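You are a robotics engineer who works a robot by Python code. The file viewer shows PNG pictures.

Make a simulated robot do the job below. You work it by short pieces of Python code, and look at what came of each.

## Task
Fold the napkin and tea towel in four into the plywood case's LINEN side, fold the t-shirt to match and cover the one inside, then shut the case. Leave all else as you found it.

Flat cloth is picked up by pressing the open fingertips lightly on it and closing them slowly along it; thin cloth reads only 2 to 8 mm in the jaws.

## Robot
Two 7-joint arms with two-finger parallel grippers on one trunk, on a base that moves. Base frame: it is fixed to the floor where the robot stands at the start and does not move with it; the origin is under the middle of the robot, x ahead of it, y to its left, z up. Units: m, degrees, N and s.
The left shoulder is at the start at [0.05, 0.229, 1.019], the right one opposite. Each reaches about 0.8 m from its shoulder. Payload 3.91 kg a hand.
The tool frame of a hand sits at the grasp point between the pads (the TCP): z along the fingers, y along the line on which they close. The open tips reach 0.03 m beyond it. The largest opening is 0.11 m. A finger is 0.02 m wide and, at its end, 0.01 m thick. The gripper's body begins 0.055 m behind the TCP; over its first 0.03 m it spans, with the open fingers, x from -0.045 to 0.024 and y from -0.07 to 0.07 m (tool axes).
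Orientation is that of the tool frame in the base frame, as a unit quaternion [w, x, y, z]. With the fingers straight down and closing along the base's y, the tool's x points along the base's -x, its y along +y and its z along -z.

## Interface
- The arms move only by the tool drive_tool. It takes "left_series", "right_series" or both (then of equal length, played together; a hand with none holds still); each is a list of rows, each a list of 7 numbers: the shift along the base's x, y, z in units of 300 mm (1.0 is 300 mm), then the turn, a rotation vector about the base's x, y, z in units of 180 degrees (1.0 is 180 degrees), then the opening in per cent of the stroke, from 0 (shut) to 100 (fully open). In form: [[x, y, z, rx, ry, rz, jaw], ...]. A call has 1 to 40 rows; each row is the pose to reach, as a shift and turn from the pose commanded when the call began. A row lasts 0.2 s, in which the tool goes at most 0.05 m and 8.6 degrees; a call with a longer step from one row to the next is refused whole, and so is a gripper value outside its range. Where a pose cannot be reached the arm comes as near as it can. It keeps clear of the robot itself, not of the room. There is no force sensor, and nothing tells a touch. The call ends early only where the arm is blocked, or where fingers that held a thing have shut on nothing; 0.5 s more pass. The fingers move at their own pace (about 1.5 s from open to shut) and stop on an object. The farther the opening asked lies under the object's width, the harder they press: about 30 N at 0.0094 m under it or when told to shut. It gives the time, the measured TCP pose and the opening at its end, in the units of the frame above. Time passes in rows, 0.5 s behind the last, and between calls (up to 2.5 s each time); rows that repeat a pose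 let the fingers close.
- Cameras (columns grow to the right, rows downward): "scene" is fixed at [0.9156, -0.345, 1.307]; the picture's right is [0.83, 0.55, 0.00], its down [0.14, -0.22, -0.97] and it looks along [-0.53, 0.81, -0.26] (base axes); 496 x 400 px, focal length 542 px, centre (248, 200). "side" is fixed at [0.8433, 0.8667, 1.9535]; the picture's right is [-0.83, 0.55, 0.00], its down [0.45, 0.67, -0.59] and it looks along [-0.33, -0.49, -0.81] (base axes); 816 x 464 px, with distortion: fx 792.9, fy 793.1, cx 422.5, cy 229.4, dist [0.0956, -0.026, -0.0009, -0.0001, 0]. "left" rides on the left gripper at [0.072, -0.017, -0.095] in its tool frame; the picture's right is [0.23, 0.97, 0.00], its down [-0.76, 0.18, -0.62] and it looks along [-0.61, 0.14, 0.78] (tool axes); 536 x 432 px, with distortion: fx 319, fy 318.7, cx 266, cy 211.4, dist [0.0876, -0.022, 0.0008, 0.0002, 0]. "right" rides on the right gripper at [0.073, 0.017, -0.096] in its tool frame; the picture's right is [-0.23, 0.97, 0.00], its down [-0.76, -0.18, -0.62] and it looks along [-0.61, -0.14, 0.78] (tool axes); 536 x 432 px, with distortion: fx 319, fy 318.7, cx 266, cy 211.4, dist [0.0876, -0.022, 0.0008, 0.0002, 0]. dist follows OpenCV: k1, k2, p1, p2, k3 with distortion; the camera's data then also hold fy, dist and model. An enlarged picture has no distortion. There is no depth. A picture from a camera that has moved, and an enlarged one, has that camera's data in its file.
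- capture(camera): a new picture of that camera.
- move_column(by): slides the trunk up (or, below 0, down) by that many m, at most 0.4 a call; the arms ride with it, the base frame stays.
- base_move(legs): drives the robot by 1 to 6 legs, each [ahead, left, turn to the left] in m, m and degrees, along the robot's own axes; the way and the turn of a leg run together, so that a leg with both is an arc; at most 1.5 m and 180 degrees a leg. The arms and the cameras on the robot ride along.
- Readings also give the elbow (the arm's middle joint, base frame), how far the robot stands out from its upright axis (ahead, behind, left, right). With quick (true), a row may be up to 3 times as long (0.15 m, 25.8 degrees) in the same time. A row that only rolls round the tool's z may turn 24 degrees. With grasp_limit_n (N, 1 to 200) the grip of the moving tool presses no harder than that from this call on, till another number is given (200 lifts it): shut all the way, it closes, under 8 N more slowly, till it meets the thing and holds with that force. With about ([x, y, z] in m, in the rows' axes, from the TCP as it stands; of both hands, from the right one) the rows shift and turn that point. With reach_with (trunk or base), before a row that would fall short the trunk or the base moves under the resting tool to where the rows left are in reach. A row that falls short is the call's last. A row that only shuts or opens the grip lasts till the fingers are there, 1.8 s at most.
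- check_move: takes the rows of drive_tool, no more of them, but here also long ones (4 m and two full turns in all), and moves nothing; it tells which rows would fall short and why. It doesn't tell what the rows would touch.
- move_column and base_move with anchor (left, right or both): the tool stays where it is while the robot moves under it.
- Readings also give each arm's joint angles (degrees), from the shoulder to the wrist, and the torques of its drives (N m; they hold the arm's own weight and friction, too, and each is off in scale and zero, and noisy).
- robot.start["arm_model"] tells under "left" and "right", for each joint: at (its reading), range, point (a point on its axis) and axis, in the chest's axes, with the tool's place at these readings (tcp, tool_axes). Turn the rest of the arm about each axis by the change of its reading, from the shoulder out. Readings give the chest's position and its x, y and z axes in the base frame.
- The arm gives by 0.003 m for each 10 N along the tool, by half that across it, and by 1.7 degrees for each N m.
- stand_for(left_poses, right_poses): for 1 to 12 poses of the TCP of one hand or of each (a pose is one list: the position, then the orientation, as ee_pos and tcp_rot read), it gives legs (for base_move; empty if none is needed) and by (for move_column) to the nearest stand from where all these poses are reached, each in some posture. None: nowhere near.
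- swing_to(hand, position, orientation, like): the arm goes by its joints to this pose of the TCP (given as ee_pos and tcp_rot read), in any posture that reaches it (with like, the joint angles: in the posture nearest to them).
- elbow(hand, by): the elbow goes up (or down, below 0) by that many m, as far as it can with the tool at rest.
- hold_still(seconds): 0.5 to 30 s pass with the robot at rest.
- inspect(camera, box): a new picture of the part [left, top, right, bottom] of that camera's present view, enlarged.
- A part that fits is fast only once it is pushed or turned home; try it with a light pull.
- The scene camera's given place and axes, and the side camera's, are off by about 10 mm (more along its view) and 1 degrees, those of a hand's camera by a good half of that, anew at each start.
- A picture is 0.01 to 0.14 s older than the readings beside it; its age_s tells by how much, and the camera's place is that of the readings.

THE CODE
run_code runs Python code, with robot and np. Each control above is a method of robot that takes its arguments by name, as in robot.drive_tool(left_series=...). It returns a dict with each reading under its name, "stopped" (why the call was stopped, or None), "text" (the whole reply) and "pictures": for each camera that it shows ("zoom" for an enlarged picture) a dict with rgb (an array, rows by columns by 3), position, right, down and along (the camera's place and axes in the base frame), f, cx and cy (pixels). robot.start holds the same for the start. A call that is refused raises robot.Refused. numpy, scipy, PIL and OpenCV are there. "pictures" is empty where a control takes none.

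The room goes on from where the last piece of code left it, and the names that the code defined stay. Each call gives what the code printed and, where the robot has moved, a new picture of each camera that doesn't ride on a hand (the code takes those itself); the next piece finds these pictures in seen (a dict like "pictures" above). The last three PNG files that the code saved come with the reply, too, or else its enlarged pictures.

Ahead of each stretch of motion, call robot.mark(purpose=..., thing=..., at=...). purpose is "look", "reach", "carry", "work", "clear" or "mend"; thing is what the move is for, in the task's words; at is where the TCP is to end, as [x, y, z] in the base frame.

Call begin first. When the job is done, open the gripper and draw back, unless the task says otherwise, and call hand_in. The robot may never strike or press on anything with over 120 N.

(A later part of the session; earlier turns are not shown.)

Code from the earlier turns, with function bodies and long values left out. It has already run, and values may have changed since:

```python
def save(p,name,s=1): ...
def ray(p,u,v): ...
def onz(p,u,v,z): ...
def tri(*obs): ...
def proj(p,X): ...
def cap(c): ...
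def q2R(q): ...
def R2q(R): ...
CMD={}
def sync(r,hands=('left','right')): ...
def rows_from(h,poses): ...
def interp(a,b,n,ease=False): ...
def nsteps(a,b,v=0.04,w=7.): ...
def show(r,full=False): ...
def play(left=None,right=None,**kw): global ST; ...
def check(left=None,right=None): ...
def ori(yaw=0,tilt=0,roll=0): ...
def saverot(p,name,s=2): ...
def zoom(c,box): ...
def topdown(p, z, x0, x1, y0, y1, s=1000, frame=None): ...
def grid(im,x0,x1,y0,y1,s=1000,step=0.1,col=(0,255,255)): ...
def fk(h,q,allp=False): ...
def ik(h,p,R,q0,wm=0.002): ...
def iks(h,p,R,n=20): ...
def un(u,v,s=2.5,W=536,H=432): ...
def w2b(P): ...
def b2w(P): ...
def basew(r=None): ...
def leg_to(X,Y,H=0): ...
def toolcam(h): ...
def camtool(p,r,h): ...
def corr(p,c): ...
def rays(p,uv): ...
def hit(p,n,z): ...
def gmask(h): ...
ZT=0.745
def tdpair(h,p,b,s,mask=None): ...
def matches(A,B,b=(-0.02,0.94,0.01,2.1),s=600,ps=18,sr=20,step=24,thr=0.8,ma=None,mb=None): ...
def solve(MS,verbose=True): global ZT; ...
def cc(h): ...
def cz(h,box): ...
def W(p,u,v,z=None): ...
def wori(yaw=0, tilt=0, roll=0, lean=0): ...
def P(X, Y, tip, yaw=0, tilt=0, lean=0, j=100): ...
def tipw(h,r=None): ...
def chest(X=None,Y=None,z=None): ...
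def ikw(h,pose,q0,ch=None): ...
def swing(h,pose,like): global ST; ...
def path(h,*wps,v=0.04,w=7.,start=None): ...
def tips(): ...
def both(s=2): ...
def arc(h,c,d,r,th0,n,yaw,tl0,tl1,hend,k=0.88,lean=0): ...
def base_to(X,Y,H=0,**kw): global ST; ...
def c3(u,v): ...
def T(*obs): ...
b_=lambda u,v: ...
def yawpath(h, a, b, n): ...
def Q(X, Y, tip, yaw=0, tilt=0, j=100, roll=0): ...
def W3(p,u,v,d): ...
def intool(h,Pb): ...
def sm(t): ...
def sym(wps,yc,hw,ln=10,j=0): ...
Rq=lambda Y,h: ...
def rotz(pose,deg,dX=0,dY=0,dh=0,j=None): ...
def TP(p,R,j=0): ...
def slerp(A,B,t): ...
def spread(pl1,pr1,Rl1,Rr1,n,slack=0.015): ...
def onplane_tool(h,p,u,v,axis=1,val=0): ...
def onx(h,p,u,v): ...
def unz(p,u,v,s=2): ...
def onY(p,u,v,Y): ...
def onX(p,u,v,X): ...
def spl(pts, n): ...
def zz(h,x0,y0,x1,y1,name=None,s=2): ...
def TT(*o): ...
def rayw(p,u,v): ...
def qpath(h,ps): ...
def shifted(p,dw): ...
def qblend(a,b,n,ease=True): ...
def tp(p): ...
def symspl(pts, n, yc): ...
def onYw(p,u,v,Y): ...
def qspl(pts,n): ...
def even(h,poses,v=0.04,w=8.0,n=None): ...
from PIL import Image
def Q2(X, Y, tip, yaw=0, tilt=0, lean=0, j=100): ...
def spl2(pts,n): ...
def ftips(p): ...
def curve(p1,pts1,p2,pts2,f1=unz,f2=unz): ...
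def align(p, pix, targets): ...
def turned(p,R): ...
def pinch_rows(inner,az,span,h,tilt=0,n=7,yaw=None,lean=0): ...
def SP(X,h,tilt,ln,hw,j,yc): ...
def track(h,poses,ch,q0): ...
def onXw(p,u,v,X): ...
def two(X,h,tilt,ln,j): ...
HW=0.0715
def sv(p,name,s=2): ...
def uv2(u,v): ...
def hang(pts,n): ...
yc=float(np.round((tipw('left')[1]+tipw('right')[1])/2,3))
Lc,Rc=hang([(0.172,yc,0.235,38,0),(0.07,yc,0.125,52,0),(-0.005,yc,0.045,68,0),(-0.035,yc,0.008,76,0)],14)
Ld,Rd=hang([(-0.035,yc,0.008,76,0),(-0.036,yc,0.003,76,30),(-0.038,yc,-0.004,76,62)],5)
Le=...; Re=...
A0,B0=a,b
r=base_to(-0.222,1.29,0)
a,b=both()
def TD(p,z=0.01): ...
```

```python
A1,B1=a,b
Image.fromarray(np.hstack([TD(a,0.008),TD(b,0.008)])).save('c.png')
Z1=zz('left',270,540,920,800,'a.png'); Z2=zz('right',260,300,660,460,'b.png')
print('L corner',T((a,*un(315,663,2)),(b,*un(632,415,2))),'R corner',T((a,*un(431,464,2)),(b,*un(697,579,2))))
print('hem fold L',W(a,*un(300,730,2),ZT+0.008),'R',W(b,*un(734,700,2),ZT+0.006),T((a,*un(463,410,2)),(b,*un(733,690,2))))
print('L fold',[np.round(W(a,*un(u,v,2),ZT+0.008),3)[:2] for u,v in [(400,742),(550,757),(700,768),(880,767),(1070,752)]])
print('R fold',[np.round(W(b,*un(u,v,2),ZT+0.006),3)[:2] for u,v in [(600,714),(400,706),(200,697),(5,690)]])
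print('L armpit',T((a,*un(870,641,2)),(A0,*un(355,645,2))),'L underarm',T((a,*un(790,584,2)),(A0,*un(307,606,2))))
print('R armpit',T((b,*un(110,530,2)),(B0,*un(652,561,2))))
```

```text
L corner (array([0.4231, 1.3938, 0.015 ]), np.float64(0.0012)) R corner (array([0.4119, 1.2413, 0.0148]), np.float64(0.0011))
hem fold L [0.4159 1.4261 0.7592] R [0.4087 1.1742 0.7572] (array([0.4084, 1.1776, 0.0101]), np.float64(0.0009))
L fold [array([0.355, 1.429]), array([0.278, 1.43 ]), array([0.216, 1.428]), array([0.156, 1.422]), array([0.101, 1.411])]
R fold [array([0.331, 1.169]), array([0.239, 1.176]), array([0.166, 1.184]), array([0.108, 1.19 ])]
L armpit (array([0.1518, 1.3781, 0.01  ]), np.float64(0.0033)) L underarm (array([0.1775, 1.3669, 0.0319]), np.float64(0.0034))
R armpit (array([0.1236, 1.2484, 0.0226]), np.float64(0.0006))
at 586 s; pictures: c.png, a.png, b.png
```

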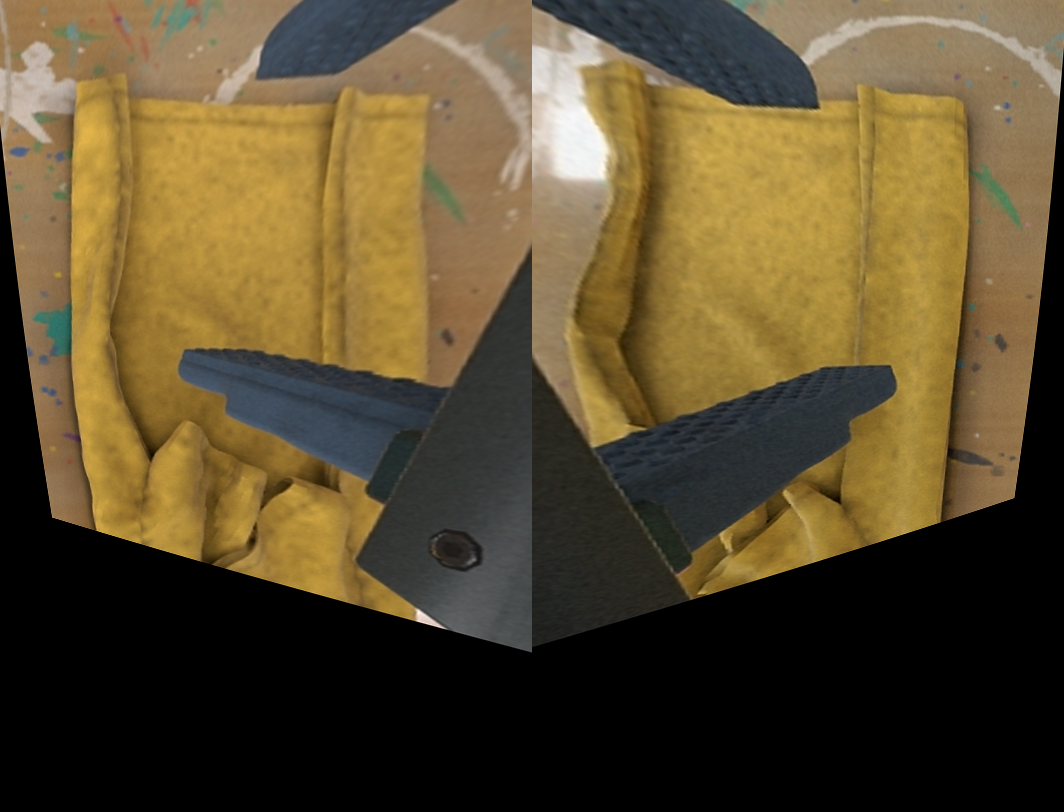

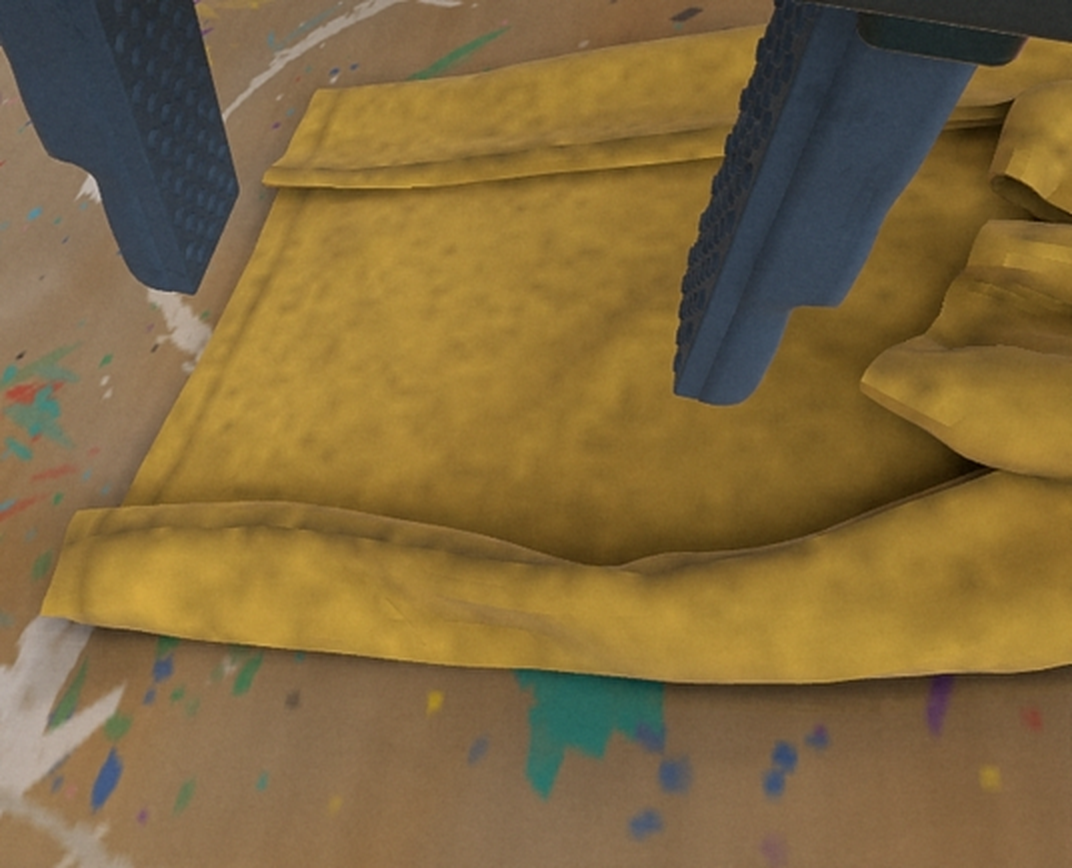

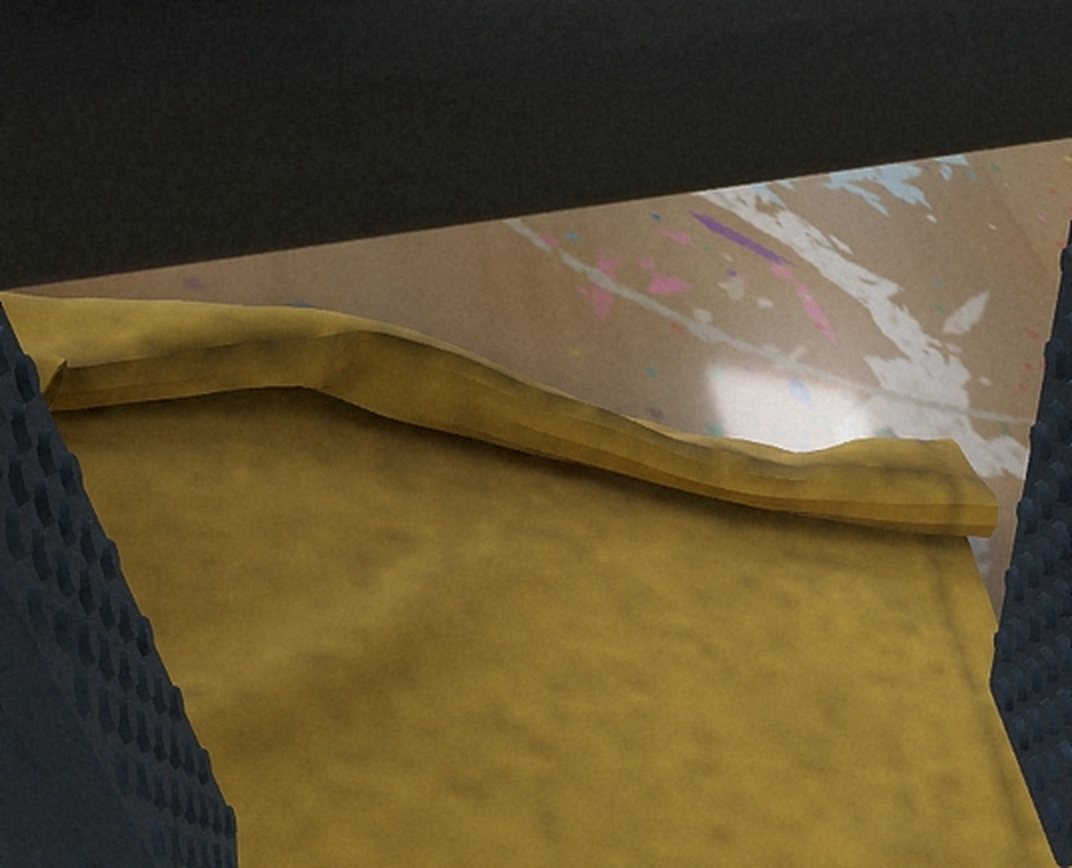

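```python
print('crease L');curve(Z2,[(150,355),(260,340),(350,332),(450,355),(560,397),(700,440),(820,465),(960,470)],Z1,[(990,470),(800,540),(620,568),(450,548),(300,528),(70,543)])
def onYw2(p,u,v,Y):
    c,d=rayw(p,*unz(p,u,v)); return np.round(c+d*(Y-c[1])/d[1],4)
for Y in (1.392,1.402):
    print(Y,[onYw2(Z2,u,v,Y) for u,v in [(150,400),(310,387),(450,432),(600,470),(800,515)]])
print('seam R');curve(Z1,[(270,185),(400,188),(550,175),(715,158)],B1,[(697,579),(560,574),(450,567),(352,558),(225,541)])
print('crease R');curve(Z1,[(290,165),(400,170),(550,148),(715,127)],B1,[(697,594),(560,584),(450,571),(352,558),(225,541)])
```

```text
crease L
(150, 355) [0.1956 1.4006 0.0221] 0.0001 1.03
(260, 340) [0.2203 1.4083 0.0264] 0.0002 1.66
(350, 332) [0.2408 1.4127 0.0301] 0.0002 2.16
(450, 355) [0.266  1.4108 0.03  ] 0.0002 2.74
(560, 397) [0.2949 1.4065 0.0258] 0.0002 3.32
(700, 440) [0.3342 1.4025 0.0228] 0.0003 4.07
(820, 465) [0.3701 1.4039 0.0199] 0.0004 4.5
(960, 470) [0.4126 1.4082 0.0218] 0.0021 5.0
1.392 [array([0.1969, 1.392 , 0.0155]), array([0.2315, 1.392 , 0.0263]), array([0.2667, 1.392 , 0.0199]), array([0.3067, 1.392 , 0.0156]), array([0.3649, 1.392 , 0.011 ])]
1.402 [array([0.1974, 1.402 , 0.0084]), array([0.233 , 1.402 , 0.0195]), array([0.2692, 1.402 , 0.0129]), array([0.3104, 1.402 , 0.0084]), array([0.3702, 1.402 , 0.0038])]
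seam R
(270, 185) [0.4078 1.2431 0.0128] 0.0001 0.08
(400, 188) [0.3484 1.2467 0.0067] 0.0001 0.78
(550, 175) [0.2854 1.2477 0.0061] 0.0001 1.71
(715, 158) [0.2234 1.2497 0.0077] 0.0001 2.91
crease R
(290, 165) [0.4021 1.2321 0.0134] 0.0003 0.08
(400, 170) [0.3501 1.2378 0.0083] 0.0 0.72
(550, 148) [0.2848 1.2392 0.0121] 0.0 1.67
(715, 127) [0.222  1.2428 0.016 ] 0.0002 2.91
at 586 s; pictures: none, as the robot has not moved
```

```python
g=Q2(0.247,1.412,0.008,0,0,0,44)
L=path('left',Q2(0.245,1.42,0.07,-15,4,0,46)+[10],Q2(0.247,1.412,0.035,0,0,0,44)+[3],g+[2])+[Q2(0.247,1.412,0.008,0,0,0,j) for j in (34,24,13,0,0,0)]
F=spl2([(0.247,1.412,0.008,0,0,0,0),(0.247,1.405,0.028,0,0,4,0),(0.247,1.385,0.043,0,2,16,0),(0.247,1.36,0.037,0,4,28,0),(0.247,1.341,0.018,0,6,36,0)],11)
RV=P(0.33,1.05,0.20,100,8,20,50)
R=path('right',RV+[10])
robot.mark(purpose='work',thing='t-shirt left side',at=F[-1][0].tolist())
r=check(L+F,R)
if 'every row' in r['text']:
    r=play(L+F[:6],R); a,b=both()
```

```text
every row is in reach
t 593.2 stopped None base [1.5506, 1.3355, -74.9] chest z 1.2022
  left [1.7515, 0.9109, 0.822] err [ 0.0003 -0.0006  0.0003] rerr 0.2 w 0.0031 q [72.5, 11.7, -103.0, 76.9, 67.1, -88.4, 72.1]
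  right [1.4563, 0.7479, 0.9798] err [ 0.0004 -0.      0.0007] rerr 0.3 w 0.0551 q [81.1, 50.8, -84.9, 83.5, 97.9, -70.5, -71.3]
at 593 s; pictures: scene, side, a.png, b.png
```

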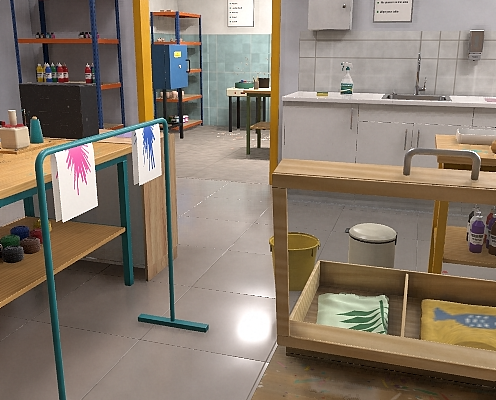

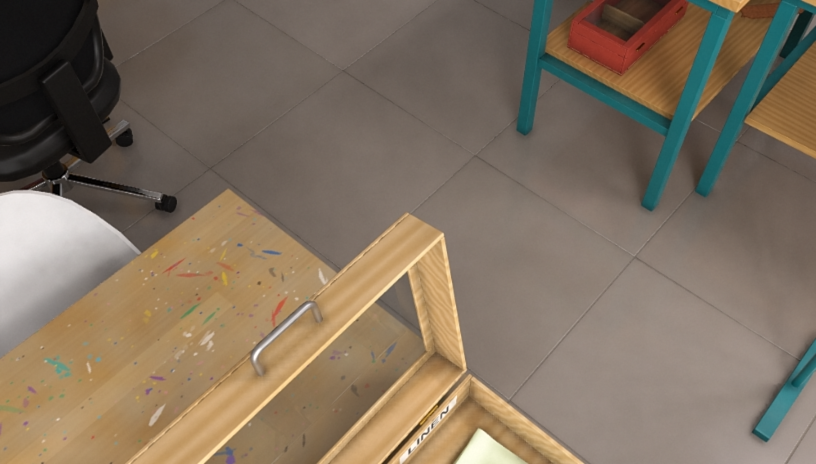

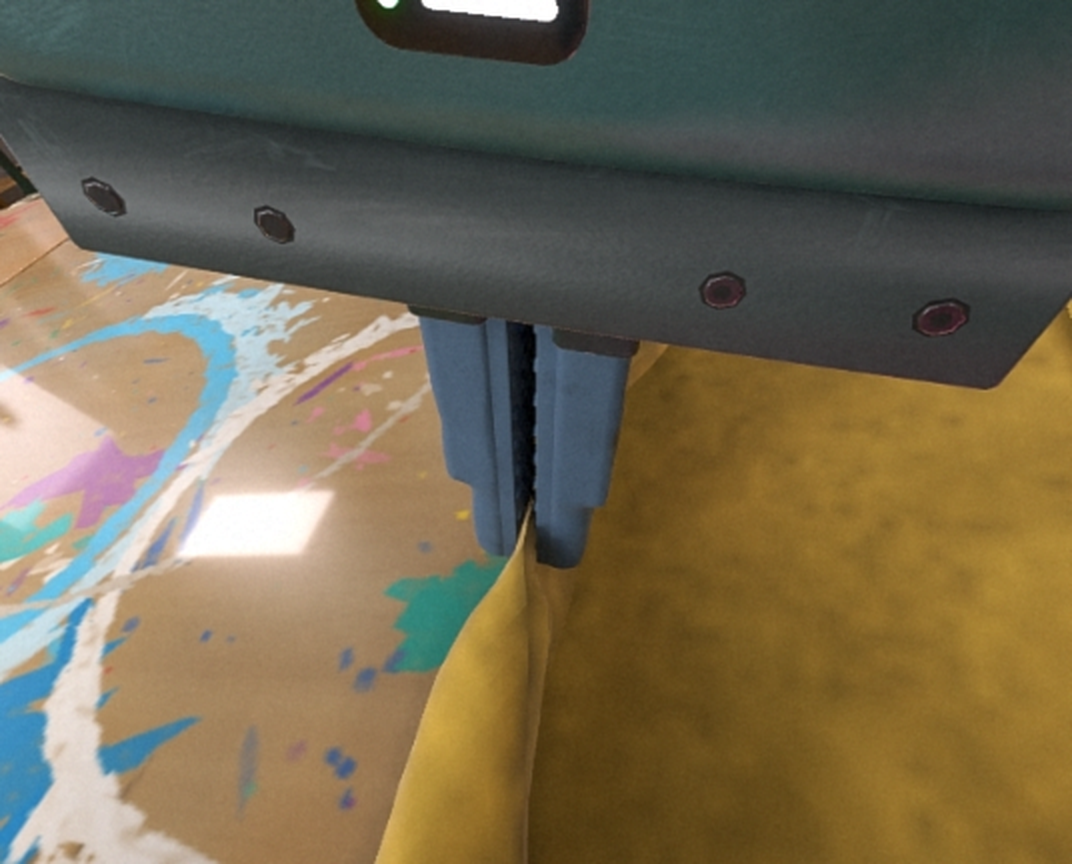

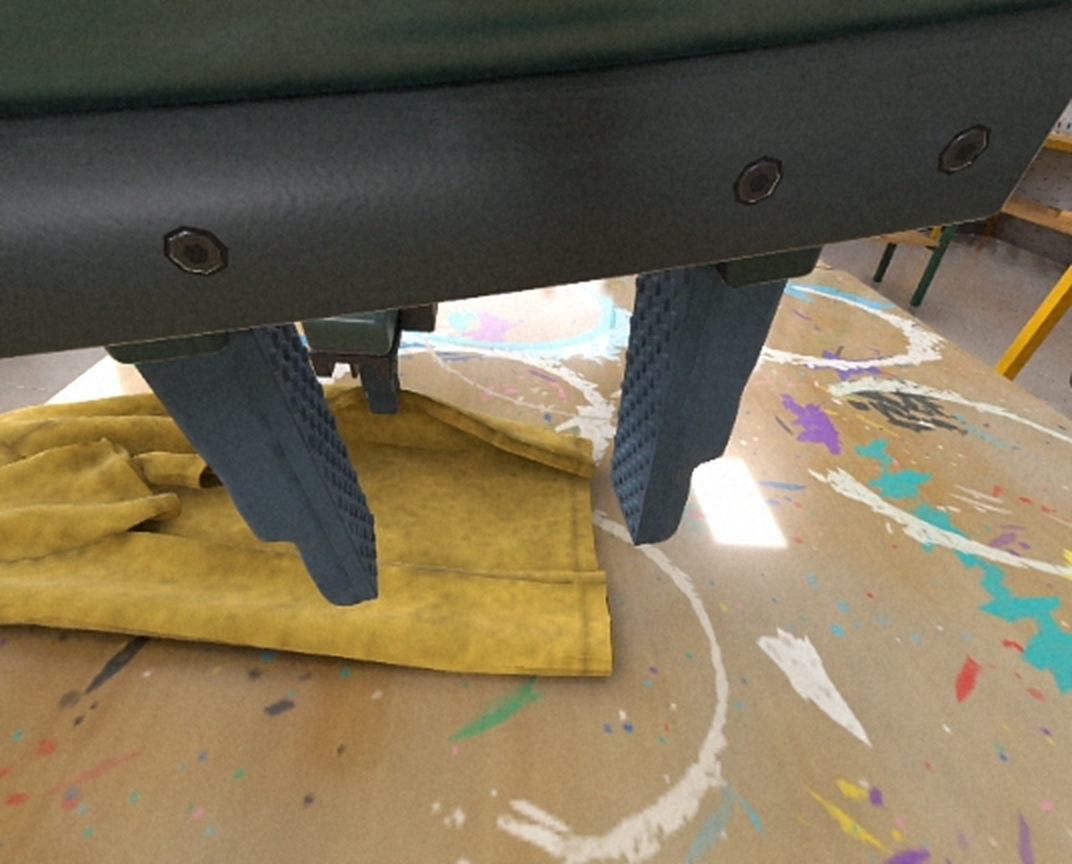

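```python
s=tp(CMD['left']); print(s)
F=spl2([(s[0],s[1],s[2],0,2,17,0),(0.247,1.355,0.044,0,4,27,0),(0.247,1.328,0.024,0,6,36,0)],6)
r=check(F)
if 'every row' in r['text']:
    r=play(F); a,b=both(); Image.fromarray(np.hstack([TD(a,0.014),TD(b,0.016)])).save('c.png')
```

```text
[0.247  1.3778 0.0423]
every row is in reach
t 595.0 stopped None base [1.5506, 1.3355, -74.9] chest z 1.2022
  left [1.6946, 0.8975, 0.7998] err [-0.001  -0.0002  0.0005] rerr 0.2 w 0.0031 q [67.6, -10.8, -109.2, 50.8, 63.1, -97.3, 72.3]
  right [1.4558, 0.7478, 0.9795] err [-0.0001 -0.0001  0.0004] rerr 0.3 w 0.0551 q [81.1, 50.8, -84.9, 83.5, 97.9, -70.5, -71.3]
at 595 s; pictures: scene, side, a.png, b.png, c.png
```

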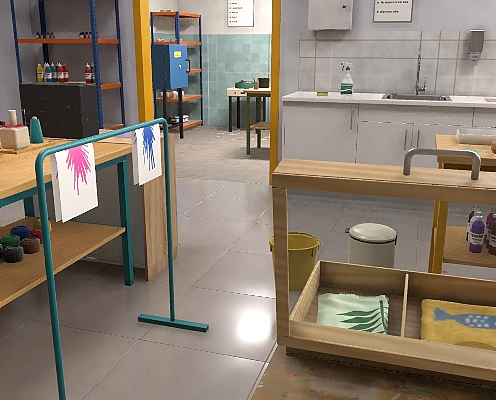

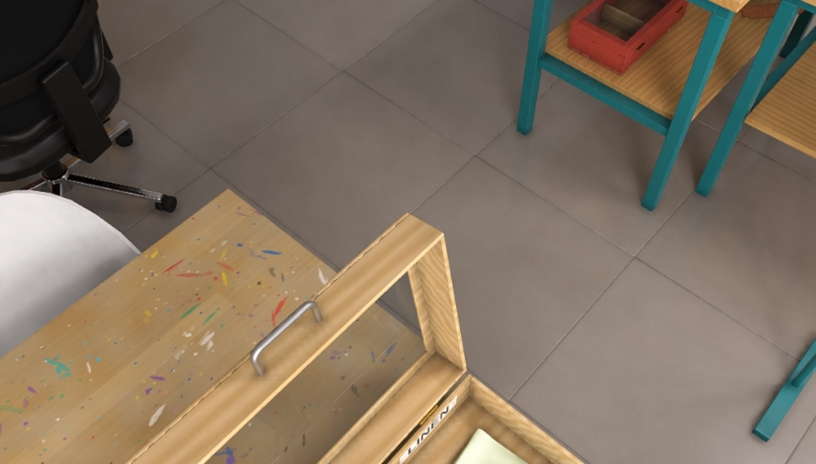

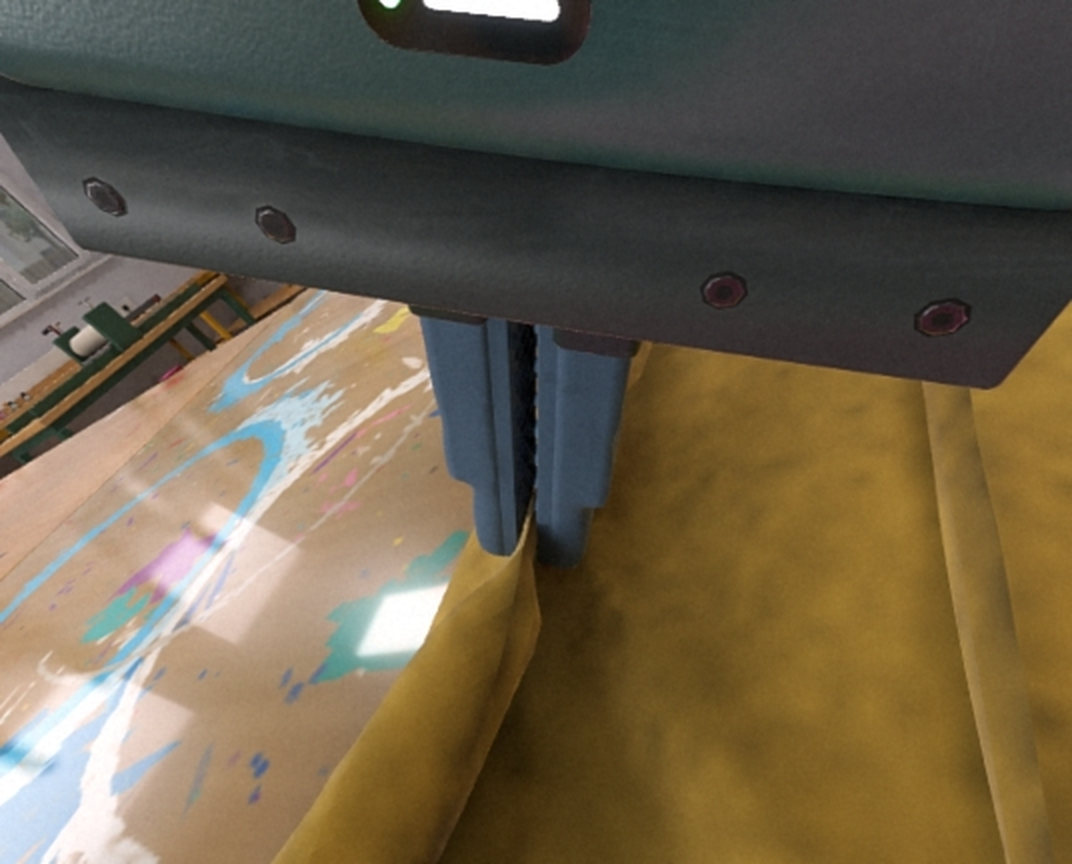

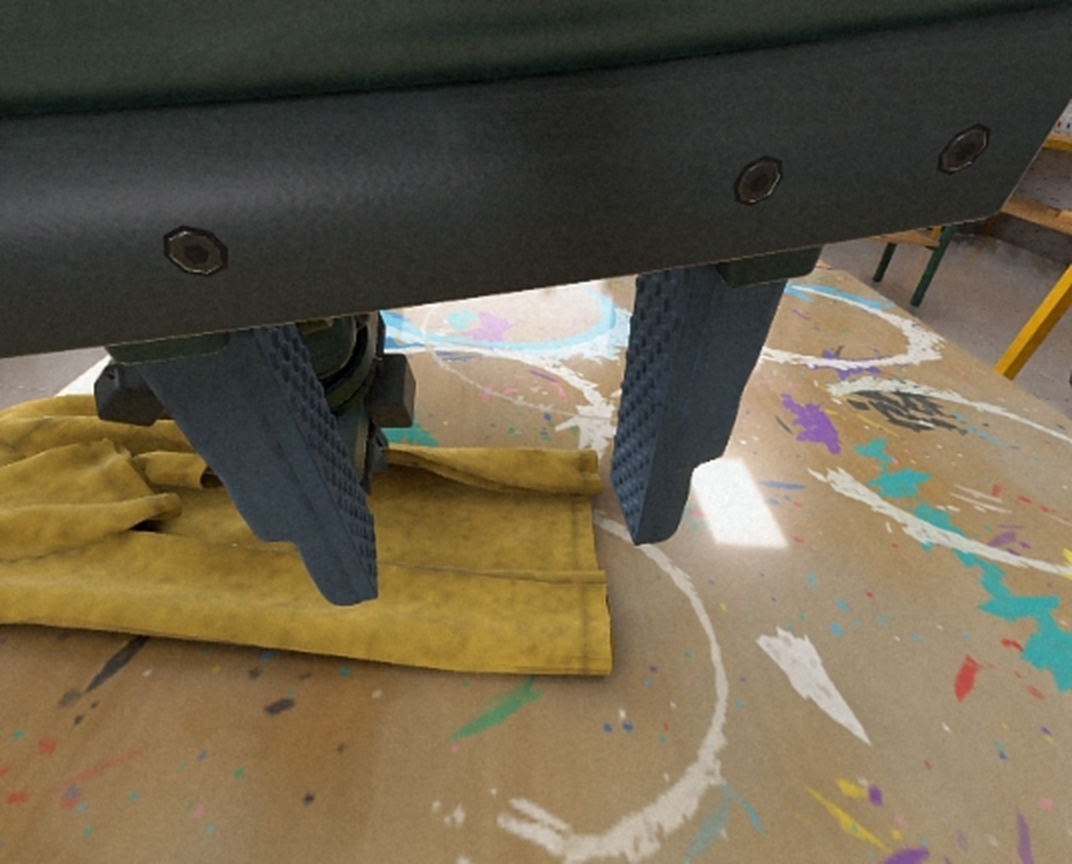

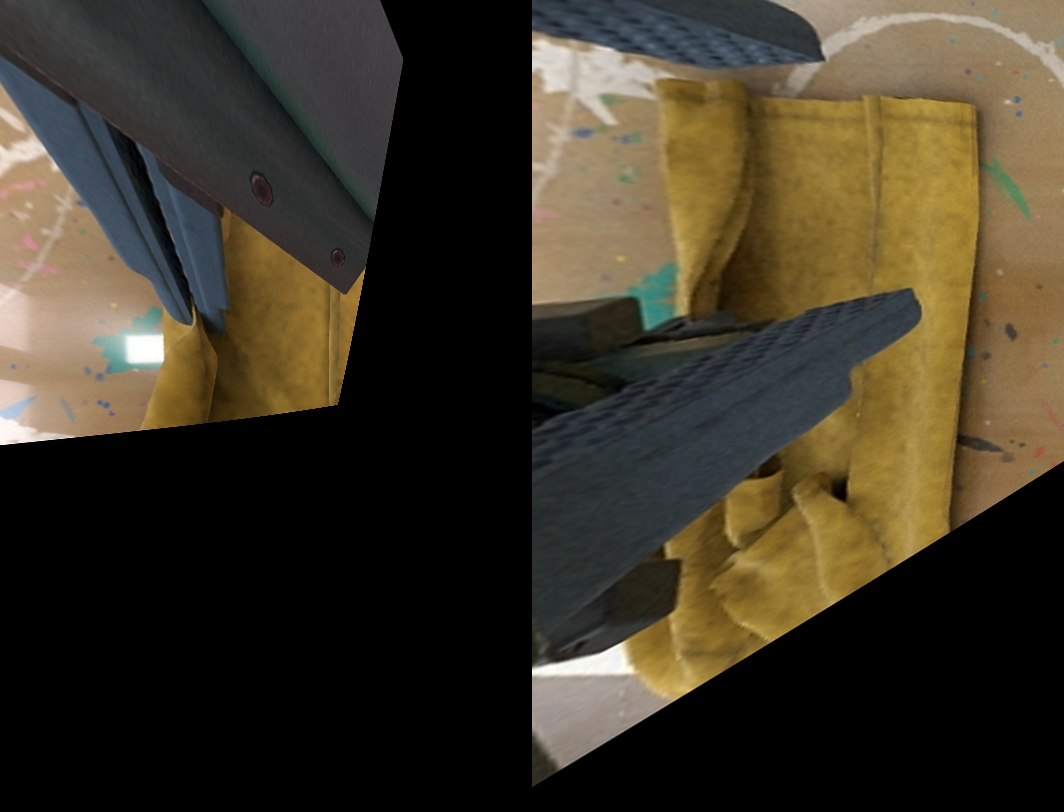

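```python
LV=P(0.27,1.50,0.20,-95,4,-16,60)
robot.mark(purpose='clear',thing='t-shirt left side',at=LV[0].tolist())
L=[Q2(0.247,1.329,0.021,0,6,36,18)]*2+spl2([(0.247,1.329,0.021,0,6,36,18),(0.247,1.31,0.015,0,6,26,18),(0.247,1.288,0.014,0,5,16,18),(0.247,1.285,0.045,-5,4,8,25)],6)
L2=path('left',P(0.255,1.38,0.14,-45,4,-5,45)+[7],LV+[8],start=L[-1])
RA=Q2(0.355,1.225,0.075,0,12,0,40)
R=[CMD['right']]*12+path('right',RA+[15])
r=check(L+L2,R)
if 'every row' in r['text']:
    r=play(L+L2,R)
    a,b=both(); Image.fromarray(np.hstack([TD(a,0.008),TD(b,0.008)])).save('c.png')
```

```text
every row is in reach
t 601.0 stopped None base [1.5506, 1.3355, -74.9] chest z 1.2018
  left [1.8921, 0.9262, 0.9798] err [-0.0007 -0.0006 -0.0001] rerr 0.3 w 0.0661 q [83.1, 54.2, -88.0, 98.6, 94.4, -72.9, -52.5]
  right [1.6404, 0.7748, 0.8557] err [-0.0002  0.0002  0.0002] rerr 0.1 w 0.0432 q [73.5, 14.3, -93.5, 66.4, 67.8, -70.0, 56.7]
at 601 s; pictures: scene, side, a.png, b.png, c.png
```

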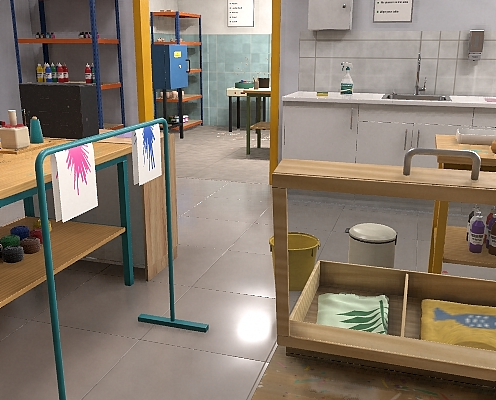

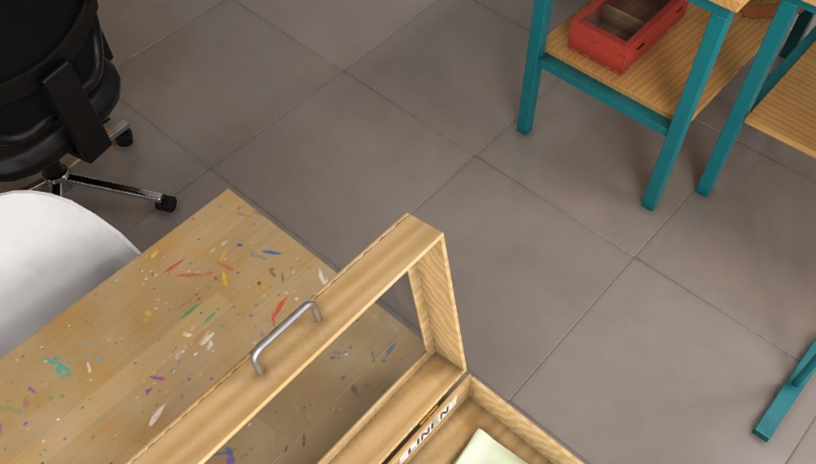

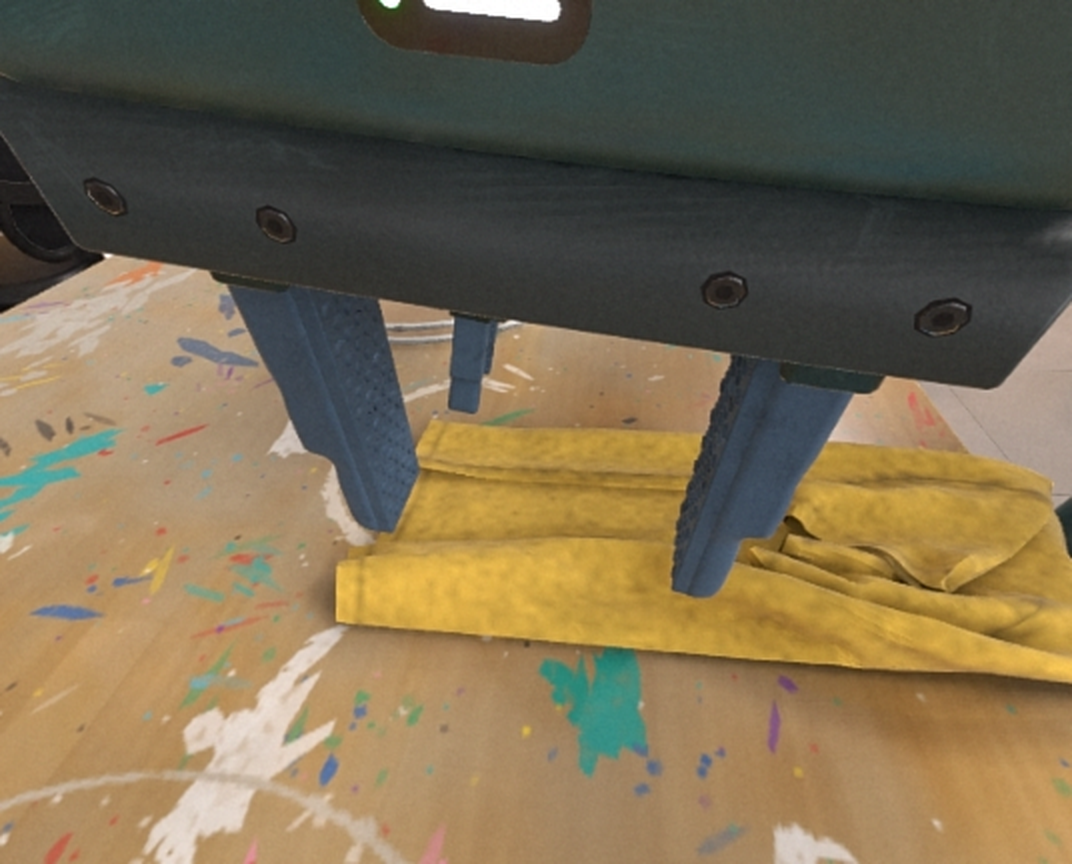

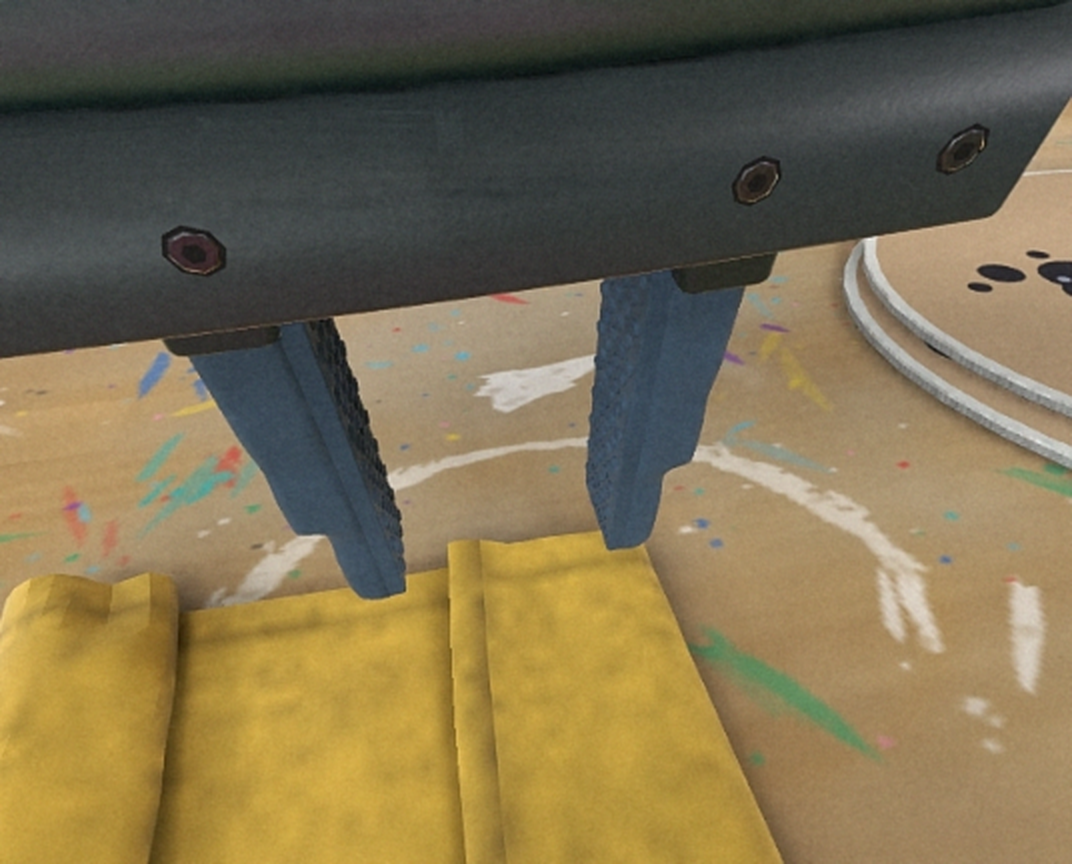

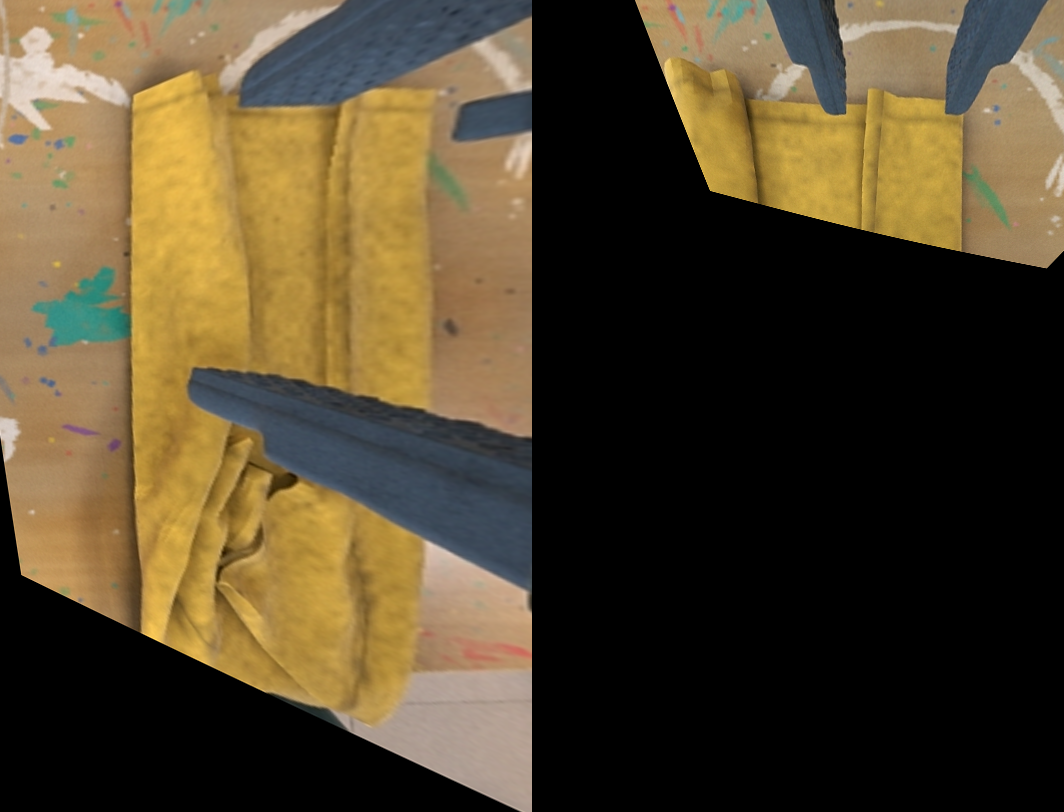

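```python
pr=pinch_rows((0.352,1.214),90,0.04,0.0064,tilt=12,yaw=0,n=6)
s=tp(pr[0])
R=path('right',Q2(s[0],s[1],0.025,0,12,0,36.4)+[3],pr[0]+[3])+pr
F=spl2([(0.352,1.2165,0.0064,0,12,0,0),(0.352,1.222,0.025,0,14,-4,0),(0.352,1.24,0.033,0,18,-14,0),(0.352,1.257,0.02,0,22,-25,0)],8)
robot.mark(purpose='work',thing='t-shirt right side',at=F[-1][0].tolist())
r=check(right=R+F); print(qpath('right',R+F))
if 'every row' in r['text']:
    r=play(right=R+F[:4]); a,b=both()
```

```text
every row is in reach
[ 60. -10. -86.  39.  31. -83.  64.]
t 605.3 stopped None base [1.5506, 1.3355, -74.9] chest z 1.2027
  left [1.8922, 0.9261, 0.9797] err [-0.0006 -0.0007 -0.0002] rerr 0.3 w 0.0661 q [83.0, 54.2, -88.0, 98.6, 94.4, -72.8, -52.5]
  right [1.6536, 0.7833, 0.8119] err [-0.0001 -0.0003  0.0004] rerr 0.4 w 0.0034 q [70.4, 5.0, -99.9, 58.6, 57.4, -71.9, 65.8]
at 605 s; pictures: scene, side, a.png, b.png
```

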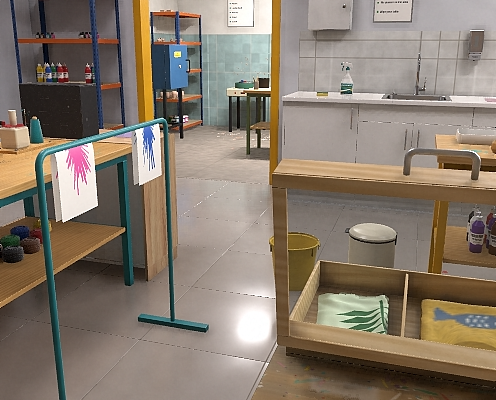

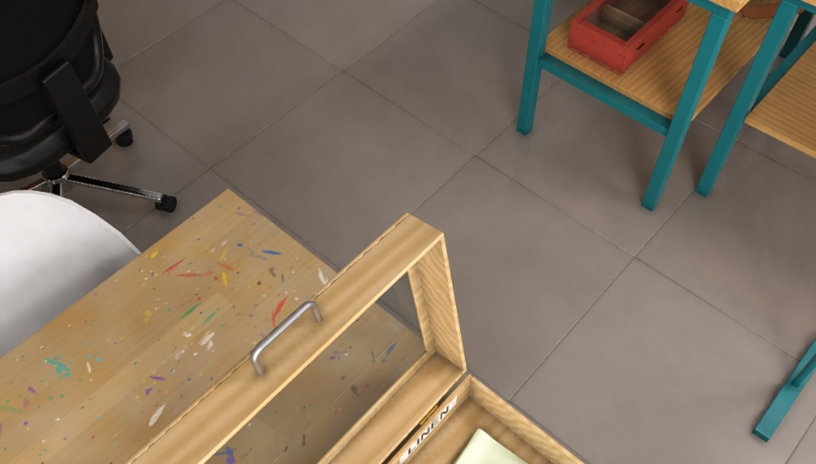

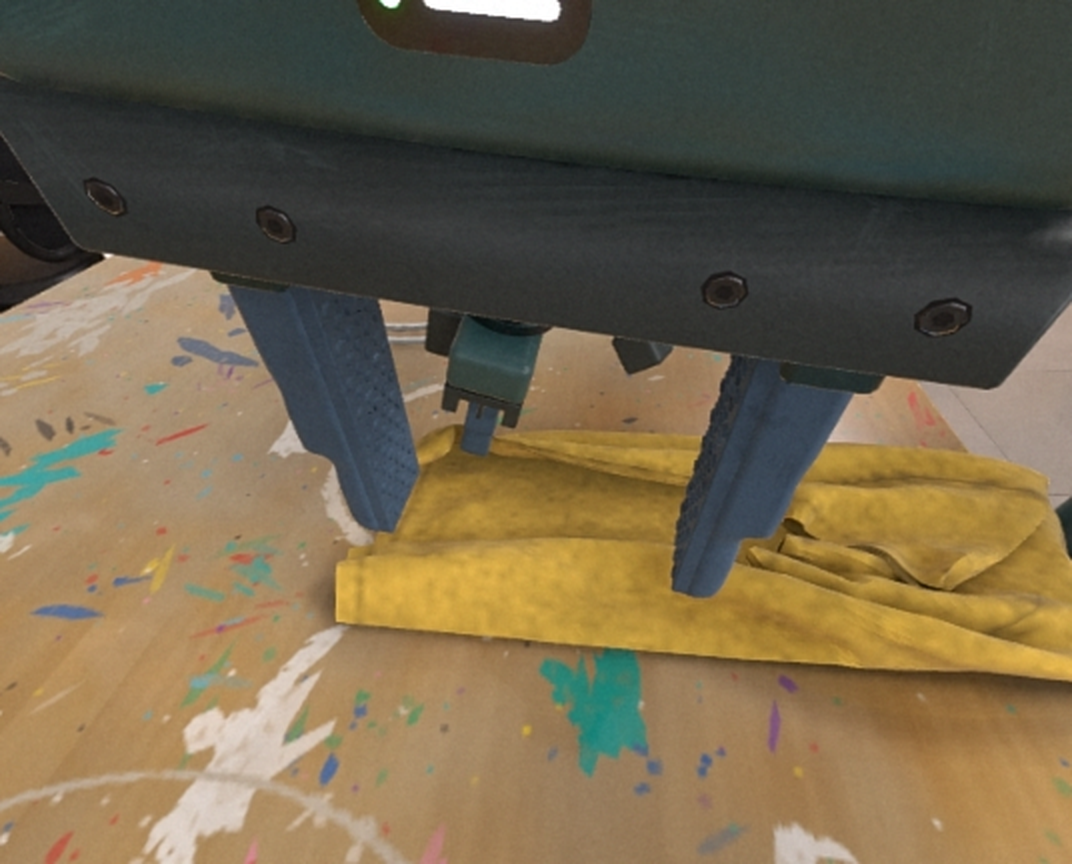

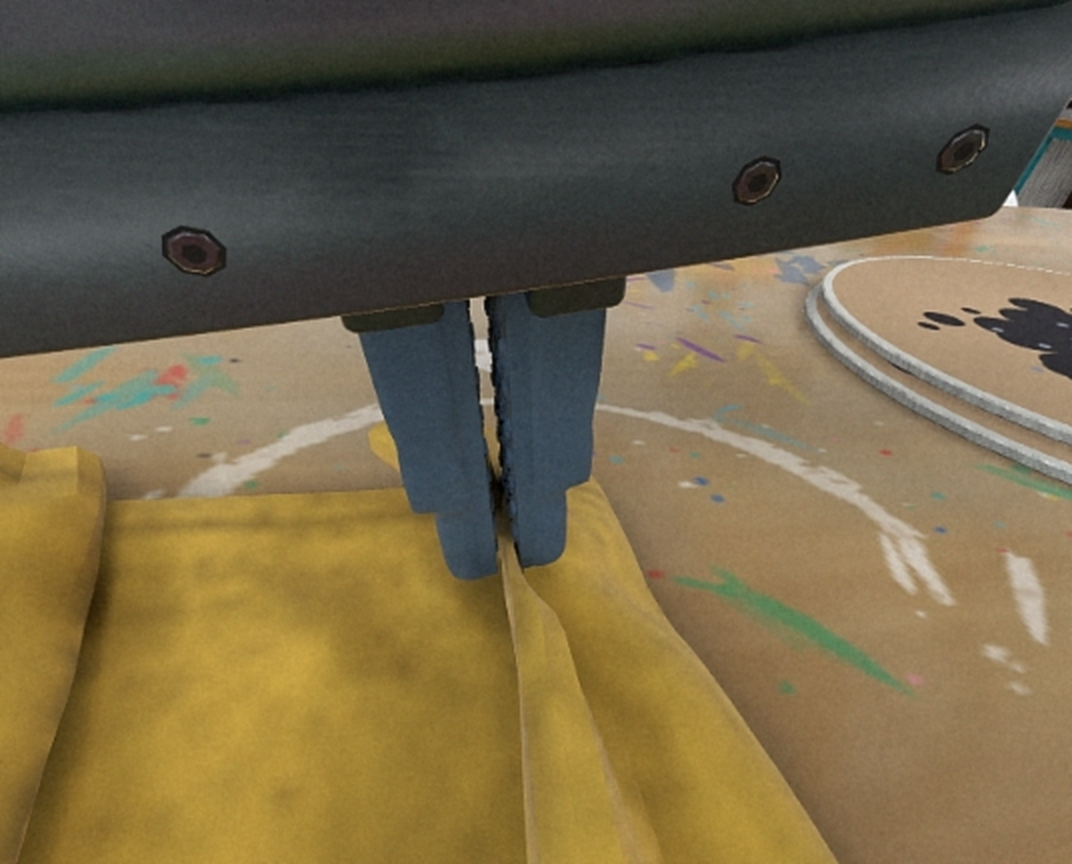

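```python
r=play(right=F[4:]); a,b=both(); Image.fromarray(np.hstack([TD(a,0.012),TD(b,0.012)])).save('c.png')
```

```text
t 606.7 stopped None base [1.5506, 1.3355, -74.9] chest z 1.2027
  left [1.8922, 0.9262, 0.9798] err [-0.0006 -0.0006 -0.0001] rerr 0.3 w 0.0661 q [83.0, 54.2, -88.0, 98.6, 94.4, -72.8, -52.5]
  right [1.6821, 0.793, 0.7961] err [ 0.0002 -0.     -0.0003] rerr 0.4 w 0.0032 q [66.9, -11.3, -105.7, 39.2, 50.7, -78.1, 70.1]
at 607 s; pictures: scene, side, a.png, b.png, c.png
```

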